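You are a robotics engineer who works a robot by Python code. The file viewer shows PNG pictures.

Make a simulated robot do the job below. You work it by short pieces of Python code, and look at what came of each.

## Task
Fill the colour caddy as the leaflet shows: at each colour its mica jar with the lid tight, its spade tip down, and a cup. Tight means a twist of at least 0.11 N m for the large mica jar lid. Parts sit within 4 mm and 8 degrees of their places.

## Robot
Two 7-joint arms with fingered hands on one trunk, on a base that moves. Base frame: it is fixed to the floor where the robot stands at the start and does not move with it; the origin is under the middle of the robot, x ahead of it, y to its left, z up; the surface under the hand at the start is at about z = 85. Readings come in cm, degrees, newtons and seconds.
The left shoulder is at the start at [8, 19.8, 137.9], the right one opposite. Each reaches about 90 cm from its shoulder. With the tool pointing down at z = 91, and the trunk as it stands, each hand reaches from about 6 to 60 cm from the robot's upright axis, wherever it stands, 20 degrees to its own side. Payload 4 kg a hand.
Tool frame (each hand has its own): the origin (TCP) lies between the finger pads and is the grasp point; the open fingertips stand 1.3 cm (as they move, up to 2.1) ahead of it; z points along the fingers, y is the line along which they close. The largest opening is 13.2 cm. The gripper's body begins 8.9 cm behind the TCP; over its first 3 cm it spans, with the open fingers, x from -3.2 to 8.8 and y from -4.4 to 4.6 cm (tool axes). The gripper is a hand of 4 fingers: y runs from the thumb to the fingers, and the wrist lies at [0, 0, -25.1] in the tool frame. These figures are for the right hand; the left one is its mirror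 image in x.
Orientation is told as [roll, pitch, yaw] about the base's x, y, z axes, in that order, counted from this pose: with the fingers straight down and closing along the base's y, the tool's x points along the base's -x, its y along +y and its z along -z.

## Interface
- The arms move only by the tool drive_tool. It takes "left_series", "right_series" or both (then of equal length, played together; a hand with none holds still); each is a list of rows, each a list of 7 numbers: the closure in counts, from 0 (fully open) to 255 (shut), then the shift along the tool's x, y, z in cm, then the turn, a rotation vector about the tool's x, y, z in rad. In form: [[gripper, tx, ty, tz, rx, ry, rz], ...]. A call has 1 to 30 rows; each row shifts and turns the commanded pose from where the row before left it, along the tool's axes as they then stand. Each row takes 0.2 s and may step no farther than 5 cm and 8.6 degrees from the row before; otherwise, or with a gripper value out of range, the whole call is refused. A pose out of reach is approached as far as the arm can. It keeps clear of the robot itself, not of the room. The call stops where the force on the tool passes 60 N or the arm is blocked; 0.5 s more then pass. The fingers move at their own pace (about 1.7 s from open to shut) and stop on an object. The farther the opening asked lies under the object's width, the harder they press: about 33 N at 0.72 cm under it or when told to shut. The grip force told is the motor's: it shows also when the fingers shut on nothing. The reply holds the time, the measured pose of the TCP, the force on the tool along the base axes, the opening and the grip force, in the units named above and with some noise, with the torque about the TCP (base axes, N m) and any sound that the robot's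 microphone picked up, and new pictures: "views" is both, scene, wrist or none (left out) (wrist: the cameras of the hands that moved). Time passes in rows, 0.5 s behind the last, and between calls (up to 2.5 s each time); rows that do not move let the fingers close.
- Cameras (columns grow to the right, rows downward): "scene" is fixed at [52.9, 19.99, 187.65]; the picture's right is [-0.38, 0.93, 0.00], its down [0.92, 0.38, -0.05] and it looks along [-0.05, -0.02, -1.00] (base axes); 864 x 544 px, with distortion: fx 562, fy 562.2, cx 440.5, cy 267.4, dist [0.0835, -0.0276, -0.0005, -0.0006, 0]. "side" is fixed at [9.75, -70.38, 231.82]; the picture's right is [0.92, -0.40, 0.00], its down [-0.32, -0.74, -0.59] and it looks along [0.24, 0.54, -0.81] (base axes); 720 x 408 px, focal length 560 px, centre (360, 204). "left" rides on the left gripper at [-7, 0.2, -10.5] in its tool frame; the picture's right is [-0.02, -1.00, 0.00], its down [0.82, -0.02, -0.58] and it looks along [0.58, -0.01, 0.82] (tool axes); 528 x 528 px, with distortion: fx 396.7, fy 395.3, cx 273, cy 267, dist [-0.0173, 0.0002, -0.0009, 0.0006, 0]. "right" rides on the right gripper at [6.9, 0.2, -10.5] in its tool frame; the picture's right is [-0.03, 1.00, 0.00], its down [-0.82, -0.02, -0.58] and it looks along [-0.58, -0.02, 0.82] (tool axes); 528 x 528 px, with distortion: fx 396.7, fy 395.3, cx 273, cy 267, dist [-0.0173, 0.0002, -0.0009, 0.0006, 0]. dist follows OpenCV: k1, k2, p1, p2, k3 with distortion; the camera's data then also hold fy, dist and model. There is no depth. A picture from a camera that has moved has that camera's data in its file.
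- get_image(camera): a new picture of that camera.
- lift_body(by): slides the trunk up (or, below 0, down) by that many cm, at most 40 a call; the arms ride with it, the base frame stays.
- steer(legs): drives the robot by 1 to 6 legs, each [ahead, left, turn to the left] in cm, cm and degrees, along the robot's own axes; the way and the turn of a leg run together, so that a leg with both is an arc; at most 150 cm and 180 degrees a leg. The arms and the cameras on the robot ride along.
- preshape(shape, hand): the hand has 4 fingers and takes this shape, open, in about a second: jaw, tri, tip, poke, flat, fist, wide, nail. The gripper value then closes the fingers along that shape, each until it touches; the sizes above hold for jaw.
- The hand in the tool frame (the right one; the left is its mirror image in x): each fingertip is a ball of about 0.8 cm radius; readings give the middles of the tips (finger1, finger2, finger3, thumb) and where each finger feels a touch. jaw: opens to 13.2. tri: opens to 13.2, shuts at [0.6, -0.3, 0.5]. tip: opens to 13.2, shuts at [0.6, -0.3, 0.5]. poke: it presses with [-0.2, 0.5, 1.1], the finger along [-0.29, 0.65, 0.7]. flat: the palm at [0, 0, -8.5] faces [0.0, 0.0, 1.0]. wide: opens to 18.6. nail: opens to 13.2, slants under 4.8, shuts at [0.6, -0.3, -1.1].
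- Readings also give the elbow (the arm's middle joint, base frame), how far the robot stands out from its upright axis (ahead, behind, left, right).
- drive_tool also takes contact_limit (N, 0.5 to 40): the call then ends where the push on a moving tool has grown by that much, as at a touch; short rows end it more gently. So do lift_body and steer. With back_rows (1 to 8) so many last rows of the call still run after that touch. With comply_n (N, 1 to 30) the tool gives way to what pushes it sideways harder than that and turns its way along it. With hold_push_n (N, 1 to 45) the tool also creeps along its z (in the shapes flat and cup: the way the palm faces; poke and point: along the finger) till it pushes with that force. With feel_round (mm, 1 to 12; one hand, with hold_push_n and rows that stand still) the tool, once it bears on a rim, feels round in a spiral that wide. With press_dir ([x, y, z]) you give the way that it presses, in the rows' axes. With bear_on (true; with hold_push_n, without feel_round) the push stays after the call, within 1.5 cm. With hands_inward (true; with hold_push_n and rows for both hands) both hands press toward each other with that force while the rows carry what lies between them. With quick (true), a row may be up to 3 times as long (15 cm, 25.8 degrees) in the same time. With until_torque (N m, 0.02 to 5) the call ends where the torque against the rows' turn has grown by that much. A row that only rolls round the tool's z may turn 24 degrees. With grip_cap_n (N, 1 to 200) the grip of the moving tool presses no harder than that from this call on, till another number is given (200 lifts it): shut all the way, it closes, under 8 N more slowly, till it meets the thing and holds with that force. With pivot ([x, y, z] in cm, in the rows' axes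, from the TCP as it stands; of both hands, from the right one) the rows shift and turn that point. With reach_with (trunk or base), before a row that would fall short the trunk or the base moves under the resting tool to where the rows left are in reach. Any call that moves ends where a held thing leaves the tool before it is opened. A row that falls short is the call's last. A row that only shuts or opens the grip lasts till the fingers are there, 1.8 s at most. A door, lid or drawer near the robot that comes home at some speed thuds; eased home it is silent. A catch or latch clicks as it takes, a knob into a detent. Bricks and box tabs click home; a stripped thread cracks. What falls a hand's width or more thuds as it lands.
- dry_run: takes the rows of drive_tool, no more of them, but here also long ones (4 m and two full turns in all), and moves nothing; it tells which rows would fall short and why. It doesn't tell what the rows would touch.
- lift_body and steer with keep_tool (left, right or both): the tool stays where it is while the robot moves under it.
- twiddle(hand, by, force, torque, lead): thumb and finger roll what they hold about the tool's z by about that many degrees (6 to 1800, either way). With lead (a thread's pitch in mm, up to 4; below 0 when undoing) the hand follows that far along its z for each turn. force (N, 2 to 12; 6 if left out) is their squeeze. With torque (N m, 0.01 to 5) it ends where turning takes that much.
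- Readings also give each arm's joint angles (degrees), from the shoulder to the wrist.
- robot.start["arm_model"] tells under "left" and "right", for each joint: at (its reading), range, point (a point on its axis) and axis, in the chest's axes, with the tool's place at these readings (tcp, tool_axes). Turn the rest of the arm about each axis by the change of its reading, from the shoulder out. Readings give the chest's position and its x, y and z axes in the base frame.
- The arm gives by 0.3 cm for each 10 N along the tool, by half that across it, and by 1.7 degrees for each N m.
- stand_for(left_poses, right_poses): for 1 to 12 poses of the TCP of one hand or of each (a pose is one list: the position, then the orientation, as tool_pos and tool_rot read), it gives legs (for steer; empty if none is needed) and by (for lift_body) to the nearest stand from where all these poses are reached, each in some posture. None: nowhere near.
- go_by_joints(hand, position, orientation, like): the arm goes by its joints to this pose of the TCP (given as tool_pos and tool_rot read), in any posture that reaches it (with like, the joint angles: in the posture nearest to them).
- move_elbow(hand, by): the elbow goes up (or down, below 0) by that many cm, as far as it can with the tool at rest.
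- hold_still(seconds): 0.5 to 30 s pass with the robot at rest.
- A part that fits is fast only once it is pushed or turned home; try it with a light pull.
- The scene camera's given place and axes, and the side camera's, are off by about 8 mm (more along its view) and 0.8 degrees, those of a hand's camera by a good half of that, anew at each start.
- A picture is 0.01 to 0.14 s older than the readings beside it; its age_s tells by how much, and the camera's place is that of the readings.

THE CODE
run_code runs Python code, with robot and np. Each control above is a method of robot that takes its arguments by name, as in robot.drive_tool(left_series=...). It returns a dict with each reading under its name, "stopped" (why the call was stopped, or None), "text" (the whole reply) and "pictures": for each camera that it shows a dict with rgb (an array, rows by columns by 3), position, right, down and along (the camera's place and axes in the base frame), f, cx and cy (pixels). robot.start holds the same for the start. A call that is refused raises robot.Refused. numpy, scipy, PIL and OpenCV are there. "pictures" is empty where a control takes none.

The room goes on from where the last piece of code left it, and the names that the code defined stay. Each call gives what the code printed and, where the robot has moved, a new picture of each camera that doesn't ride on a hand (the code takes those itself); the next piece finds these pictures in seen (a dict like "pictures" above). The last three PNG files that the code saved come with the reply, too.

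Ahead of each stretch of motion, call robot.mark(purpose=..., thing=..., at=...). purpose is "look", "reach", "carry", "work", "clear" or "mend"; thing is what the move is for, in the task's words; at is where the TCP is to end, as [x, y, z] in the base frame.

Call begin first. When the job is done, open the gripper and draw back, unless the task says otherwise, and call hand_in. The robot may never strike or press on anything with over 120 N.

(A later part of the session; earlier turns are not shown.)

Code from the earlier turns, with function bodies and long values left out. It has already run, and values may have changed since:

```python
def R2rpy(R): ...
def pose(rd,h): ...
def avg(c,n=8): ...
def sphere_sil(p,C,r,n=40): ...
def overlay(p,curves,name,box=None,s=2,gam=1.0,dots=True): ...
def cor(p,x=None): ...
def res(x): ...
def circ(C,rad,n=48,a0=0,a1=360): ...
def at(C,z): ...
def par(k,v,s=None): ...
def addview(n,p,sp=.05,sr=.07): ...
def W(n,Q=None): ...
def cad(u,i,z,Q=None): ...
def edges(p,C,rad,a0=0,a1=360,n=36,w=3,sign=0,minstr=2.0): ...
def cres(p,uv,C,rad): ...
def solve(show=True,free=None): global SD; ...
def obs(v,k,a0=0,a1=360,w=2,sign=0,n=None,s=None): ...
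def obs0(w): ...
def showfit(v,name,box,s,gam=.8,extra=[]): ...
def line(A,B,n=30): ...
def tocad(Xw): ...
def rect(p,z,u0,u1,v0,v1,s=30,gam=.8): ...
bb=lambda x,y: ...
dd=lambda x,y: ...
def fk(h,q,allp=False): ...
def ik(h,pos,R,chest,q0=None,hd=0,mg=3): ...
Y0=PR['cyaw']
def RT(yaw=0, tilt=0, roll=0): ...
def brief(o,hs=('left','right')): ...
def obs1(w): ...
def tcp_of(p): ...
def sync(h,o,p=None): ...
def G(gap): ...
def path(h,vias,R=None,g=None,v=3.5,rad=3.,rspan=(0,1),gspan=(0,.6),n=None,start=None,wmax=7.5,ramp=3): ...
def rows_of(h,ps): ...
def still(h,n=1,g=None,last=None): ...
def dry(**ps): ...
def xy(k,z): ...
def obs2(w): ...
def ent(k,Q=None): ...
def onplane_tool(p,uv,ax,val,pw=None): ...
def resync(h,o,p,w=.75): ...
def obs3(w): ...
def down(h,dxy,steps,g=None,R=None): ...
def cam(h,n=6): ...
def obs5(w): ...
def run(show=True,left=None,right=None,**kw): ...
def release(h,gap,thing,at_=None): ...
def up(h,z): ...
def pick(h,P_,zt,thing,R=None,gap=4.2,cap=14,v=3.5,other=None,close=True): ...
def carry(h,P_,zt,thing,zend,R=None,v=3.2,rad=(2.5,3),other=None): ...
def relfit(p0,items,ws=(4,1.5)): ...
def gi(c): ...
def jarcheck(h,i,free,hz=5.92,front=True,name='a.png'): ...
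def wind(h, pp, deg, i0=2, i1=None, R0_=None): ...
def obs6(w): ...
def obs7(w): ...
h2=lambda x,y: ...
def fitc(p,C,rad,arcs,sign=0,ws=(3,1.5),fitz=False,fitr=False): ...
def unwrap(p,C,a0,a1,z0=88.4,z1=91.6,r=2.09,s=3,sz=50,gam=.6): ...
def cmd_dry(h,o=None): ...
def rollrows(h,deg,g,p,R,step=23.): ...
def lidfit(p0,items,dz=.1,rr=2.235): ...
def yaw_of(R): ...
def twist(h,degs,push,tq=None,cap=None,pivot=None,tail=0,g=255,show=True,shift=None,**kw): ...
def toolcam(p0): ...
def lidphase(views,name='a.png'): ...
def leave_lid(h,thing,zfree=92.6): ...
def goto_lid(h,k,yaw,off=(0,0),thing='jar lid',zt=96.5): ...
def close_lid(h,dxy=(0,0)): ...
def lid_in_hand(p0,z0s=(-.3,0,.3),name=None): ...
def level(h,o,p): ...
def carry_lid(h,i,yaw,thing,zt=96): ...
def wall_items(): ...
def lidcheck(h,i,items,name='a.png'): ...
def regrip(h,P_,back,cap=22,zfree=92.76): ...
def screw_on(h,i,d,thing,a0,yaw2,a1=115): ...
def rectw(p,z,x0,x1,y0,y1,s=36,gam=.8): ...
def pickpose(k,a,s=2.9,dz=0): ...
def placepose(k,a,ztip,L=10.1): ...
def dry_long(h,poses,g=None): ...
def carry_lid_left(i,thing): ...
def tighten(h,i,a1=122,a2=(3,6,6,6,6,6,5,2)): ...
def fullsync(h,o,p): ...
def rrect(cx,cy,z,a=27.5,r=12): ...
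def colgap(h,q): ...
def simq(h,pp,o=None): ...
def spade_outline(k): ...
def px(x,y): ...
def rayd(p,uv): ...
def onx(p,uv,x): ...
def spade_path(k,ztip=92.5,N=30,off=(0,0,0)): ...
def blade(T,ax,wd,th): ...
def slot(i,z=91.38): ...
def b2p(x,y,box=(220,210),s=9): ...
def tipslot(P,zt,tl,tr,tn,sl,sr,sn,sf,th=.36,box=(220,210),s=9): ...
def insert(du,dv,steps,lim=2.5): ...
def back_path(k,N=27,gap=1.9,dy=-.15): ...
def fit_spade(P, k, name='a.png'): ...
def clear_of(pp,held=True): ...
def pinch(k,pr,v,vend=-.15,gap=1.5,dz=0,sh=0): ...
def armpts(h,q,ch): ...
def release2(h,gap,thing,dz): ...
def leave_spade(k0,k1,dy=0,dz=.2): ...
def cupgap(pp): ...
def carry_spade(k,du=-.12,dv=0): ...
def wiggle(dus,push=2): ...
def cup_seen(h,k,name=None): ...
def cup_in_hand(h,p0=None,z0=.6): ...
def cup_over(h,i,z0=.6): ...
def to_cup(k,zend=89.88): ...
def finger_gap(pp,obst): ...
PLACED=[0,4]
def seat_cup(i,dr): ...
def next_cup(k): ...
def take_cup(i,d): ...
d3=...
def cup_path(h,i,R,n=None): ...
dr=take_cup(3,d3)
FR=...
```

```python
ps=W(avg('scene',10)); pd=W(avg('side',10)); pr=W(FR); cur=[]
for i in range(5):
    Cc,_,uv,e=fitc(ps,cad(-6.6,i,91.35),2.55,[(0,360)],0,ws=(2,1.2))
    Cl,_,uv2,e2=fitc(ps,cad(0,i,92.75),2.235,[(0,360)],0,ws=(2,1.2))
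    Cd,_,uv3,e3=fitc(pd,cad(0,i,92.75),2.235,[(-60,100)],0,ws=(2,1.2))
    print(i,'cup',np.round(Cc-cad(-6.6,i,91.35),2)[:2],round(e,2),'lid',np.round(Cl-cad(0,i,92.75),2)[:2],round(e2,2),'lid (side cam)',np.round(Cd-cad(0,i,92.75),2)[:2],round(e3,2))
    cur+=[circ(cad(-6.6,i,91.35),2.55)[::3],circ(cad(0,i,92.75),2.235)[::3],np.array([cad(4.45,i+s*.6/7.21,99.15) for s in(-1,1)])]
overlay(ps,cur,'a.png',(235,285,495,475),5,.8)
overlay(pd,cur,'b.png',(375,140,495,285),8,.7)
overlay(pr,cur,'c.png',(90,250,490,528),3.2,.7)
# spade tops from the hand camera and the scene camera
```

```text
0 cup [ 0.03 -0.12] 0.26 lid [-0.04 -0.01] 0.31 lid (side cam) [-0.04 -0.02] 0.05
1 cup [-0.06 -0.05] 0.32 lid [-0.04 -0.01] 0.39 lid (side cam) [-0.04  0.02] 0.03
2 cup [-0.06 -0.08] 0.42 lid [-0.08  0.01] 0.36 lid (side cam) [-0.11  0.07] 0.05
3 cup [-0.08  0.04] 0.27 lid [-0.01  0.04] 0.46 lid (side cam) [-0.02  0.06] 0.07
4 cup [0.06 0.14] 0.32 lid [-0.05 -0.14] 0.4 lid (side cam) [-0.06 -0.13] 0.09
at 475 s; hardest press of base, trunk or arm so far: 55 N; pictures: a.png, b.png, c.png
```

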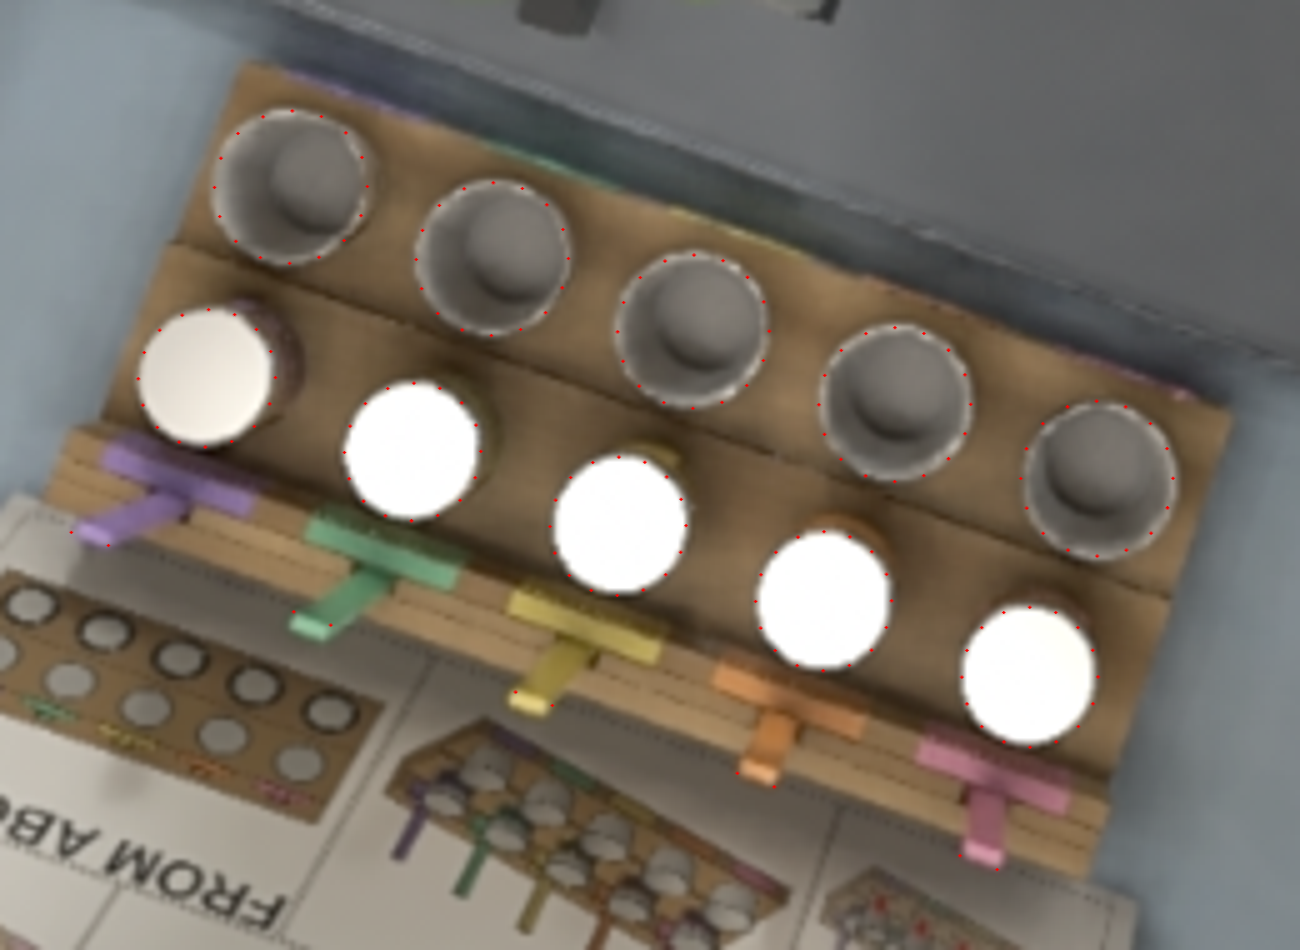

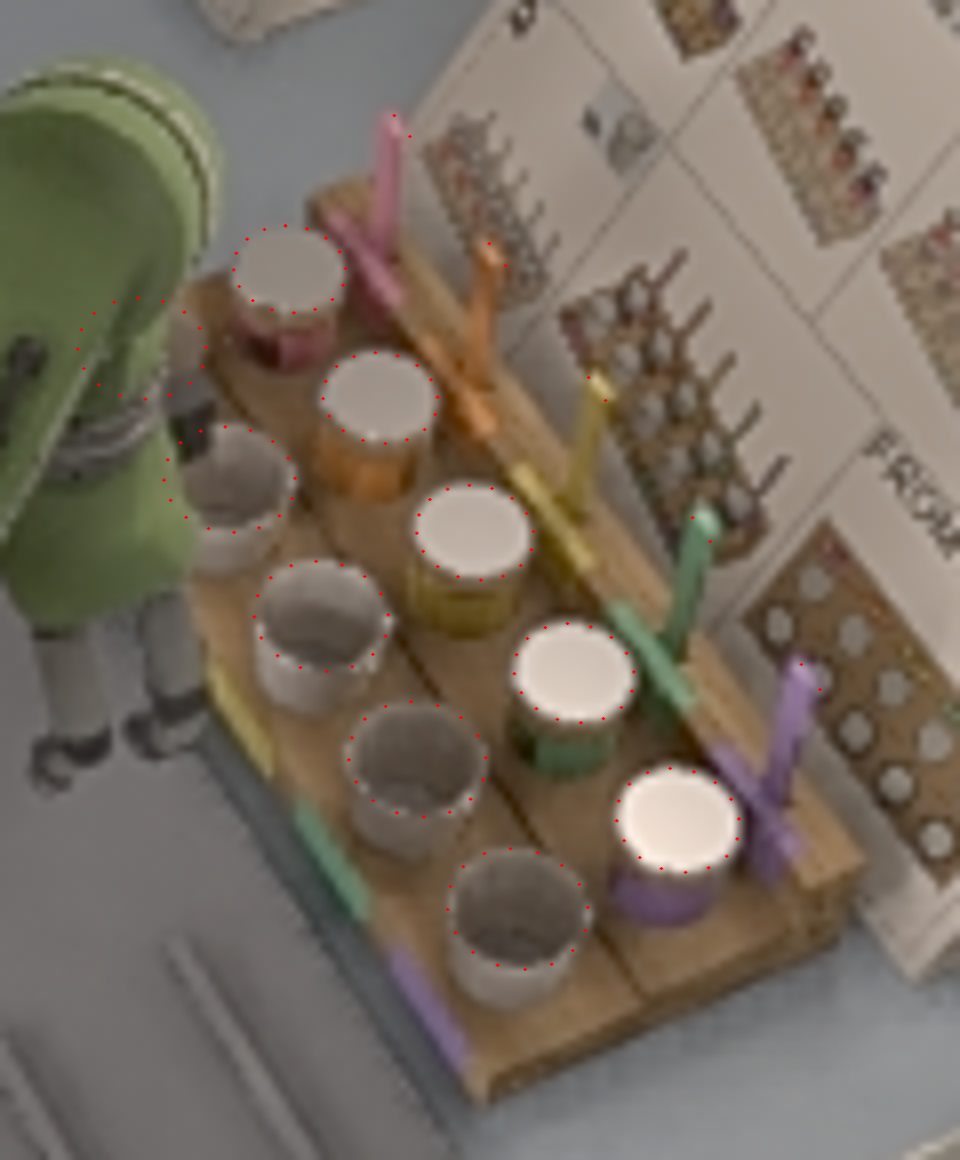

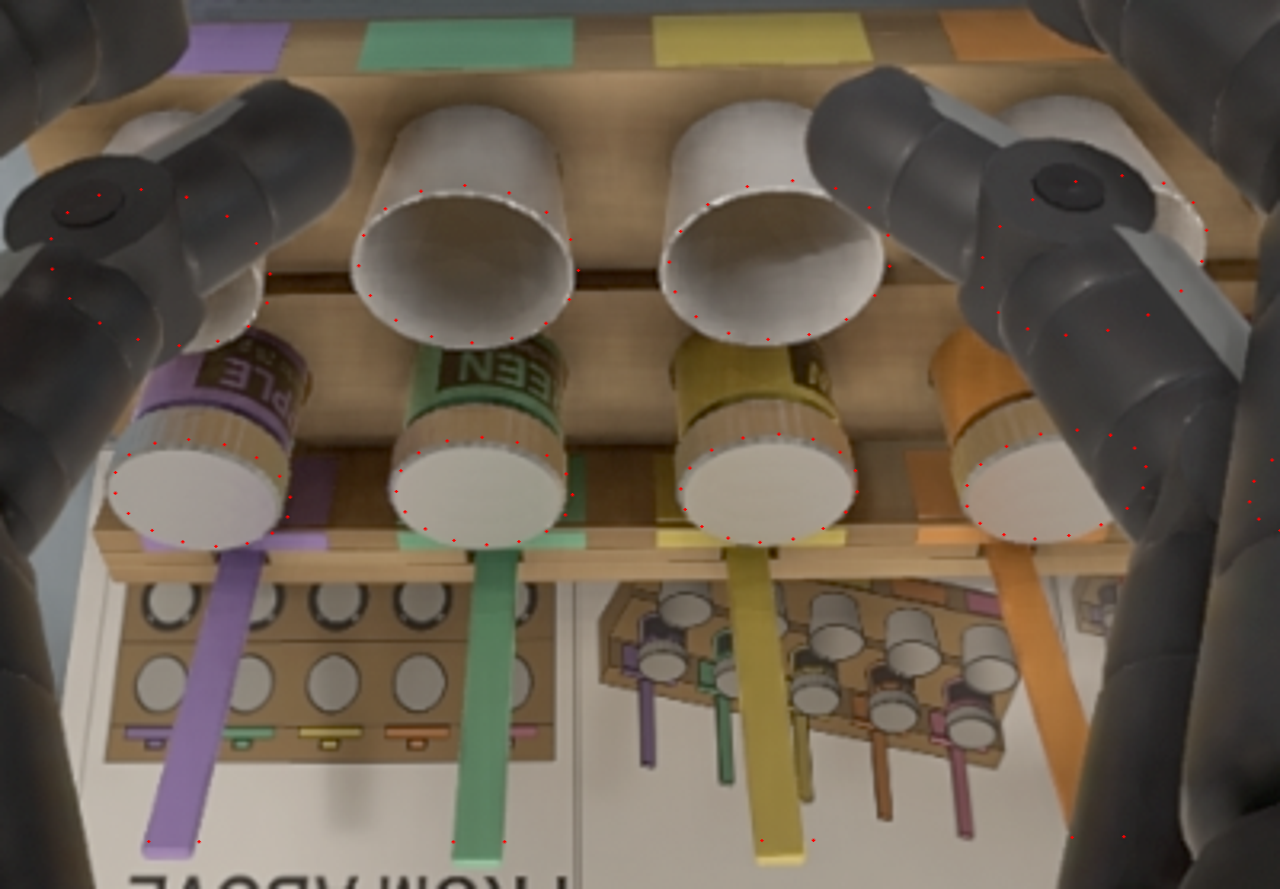

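Request:
hand_in()

```text
Handed in.
```

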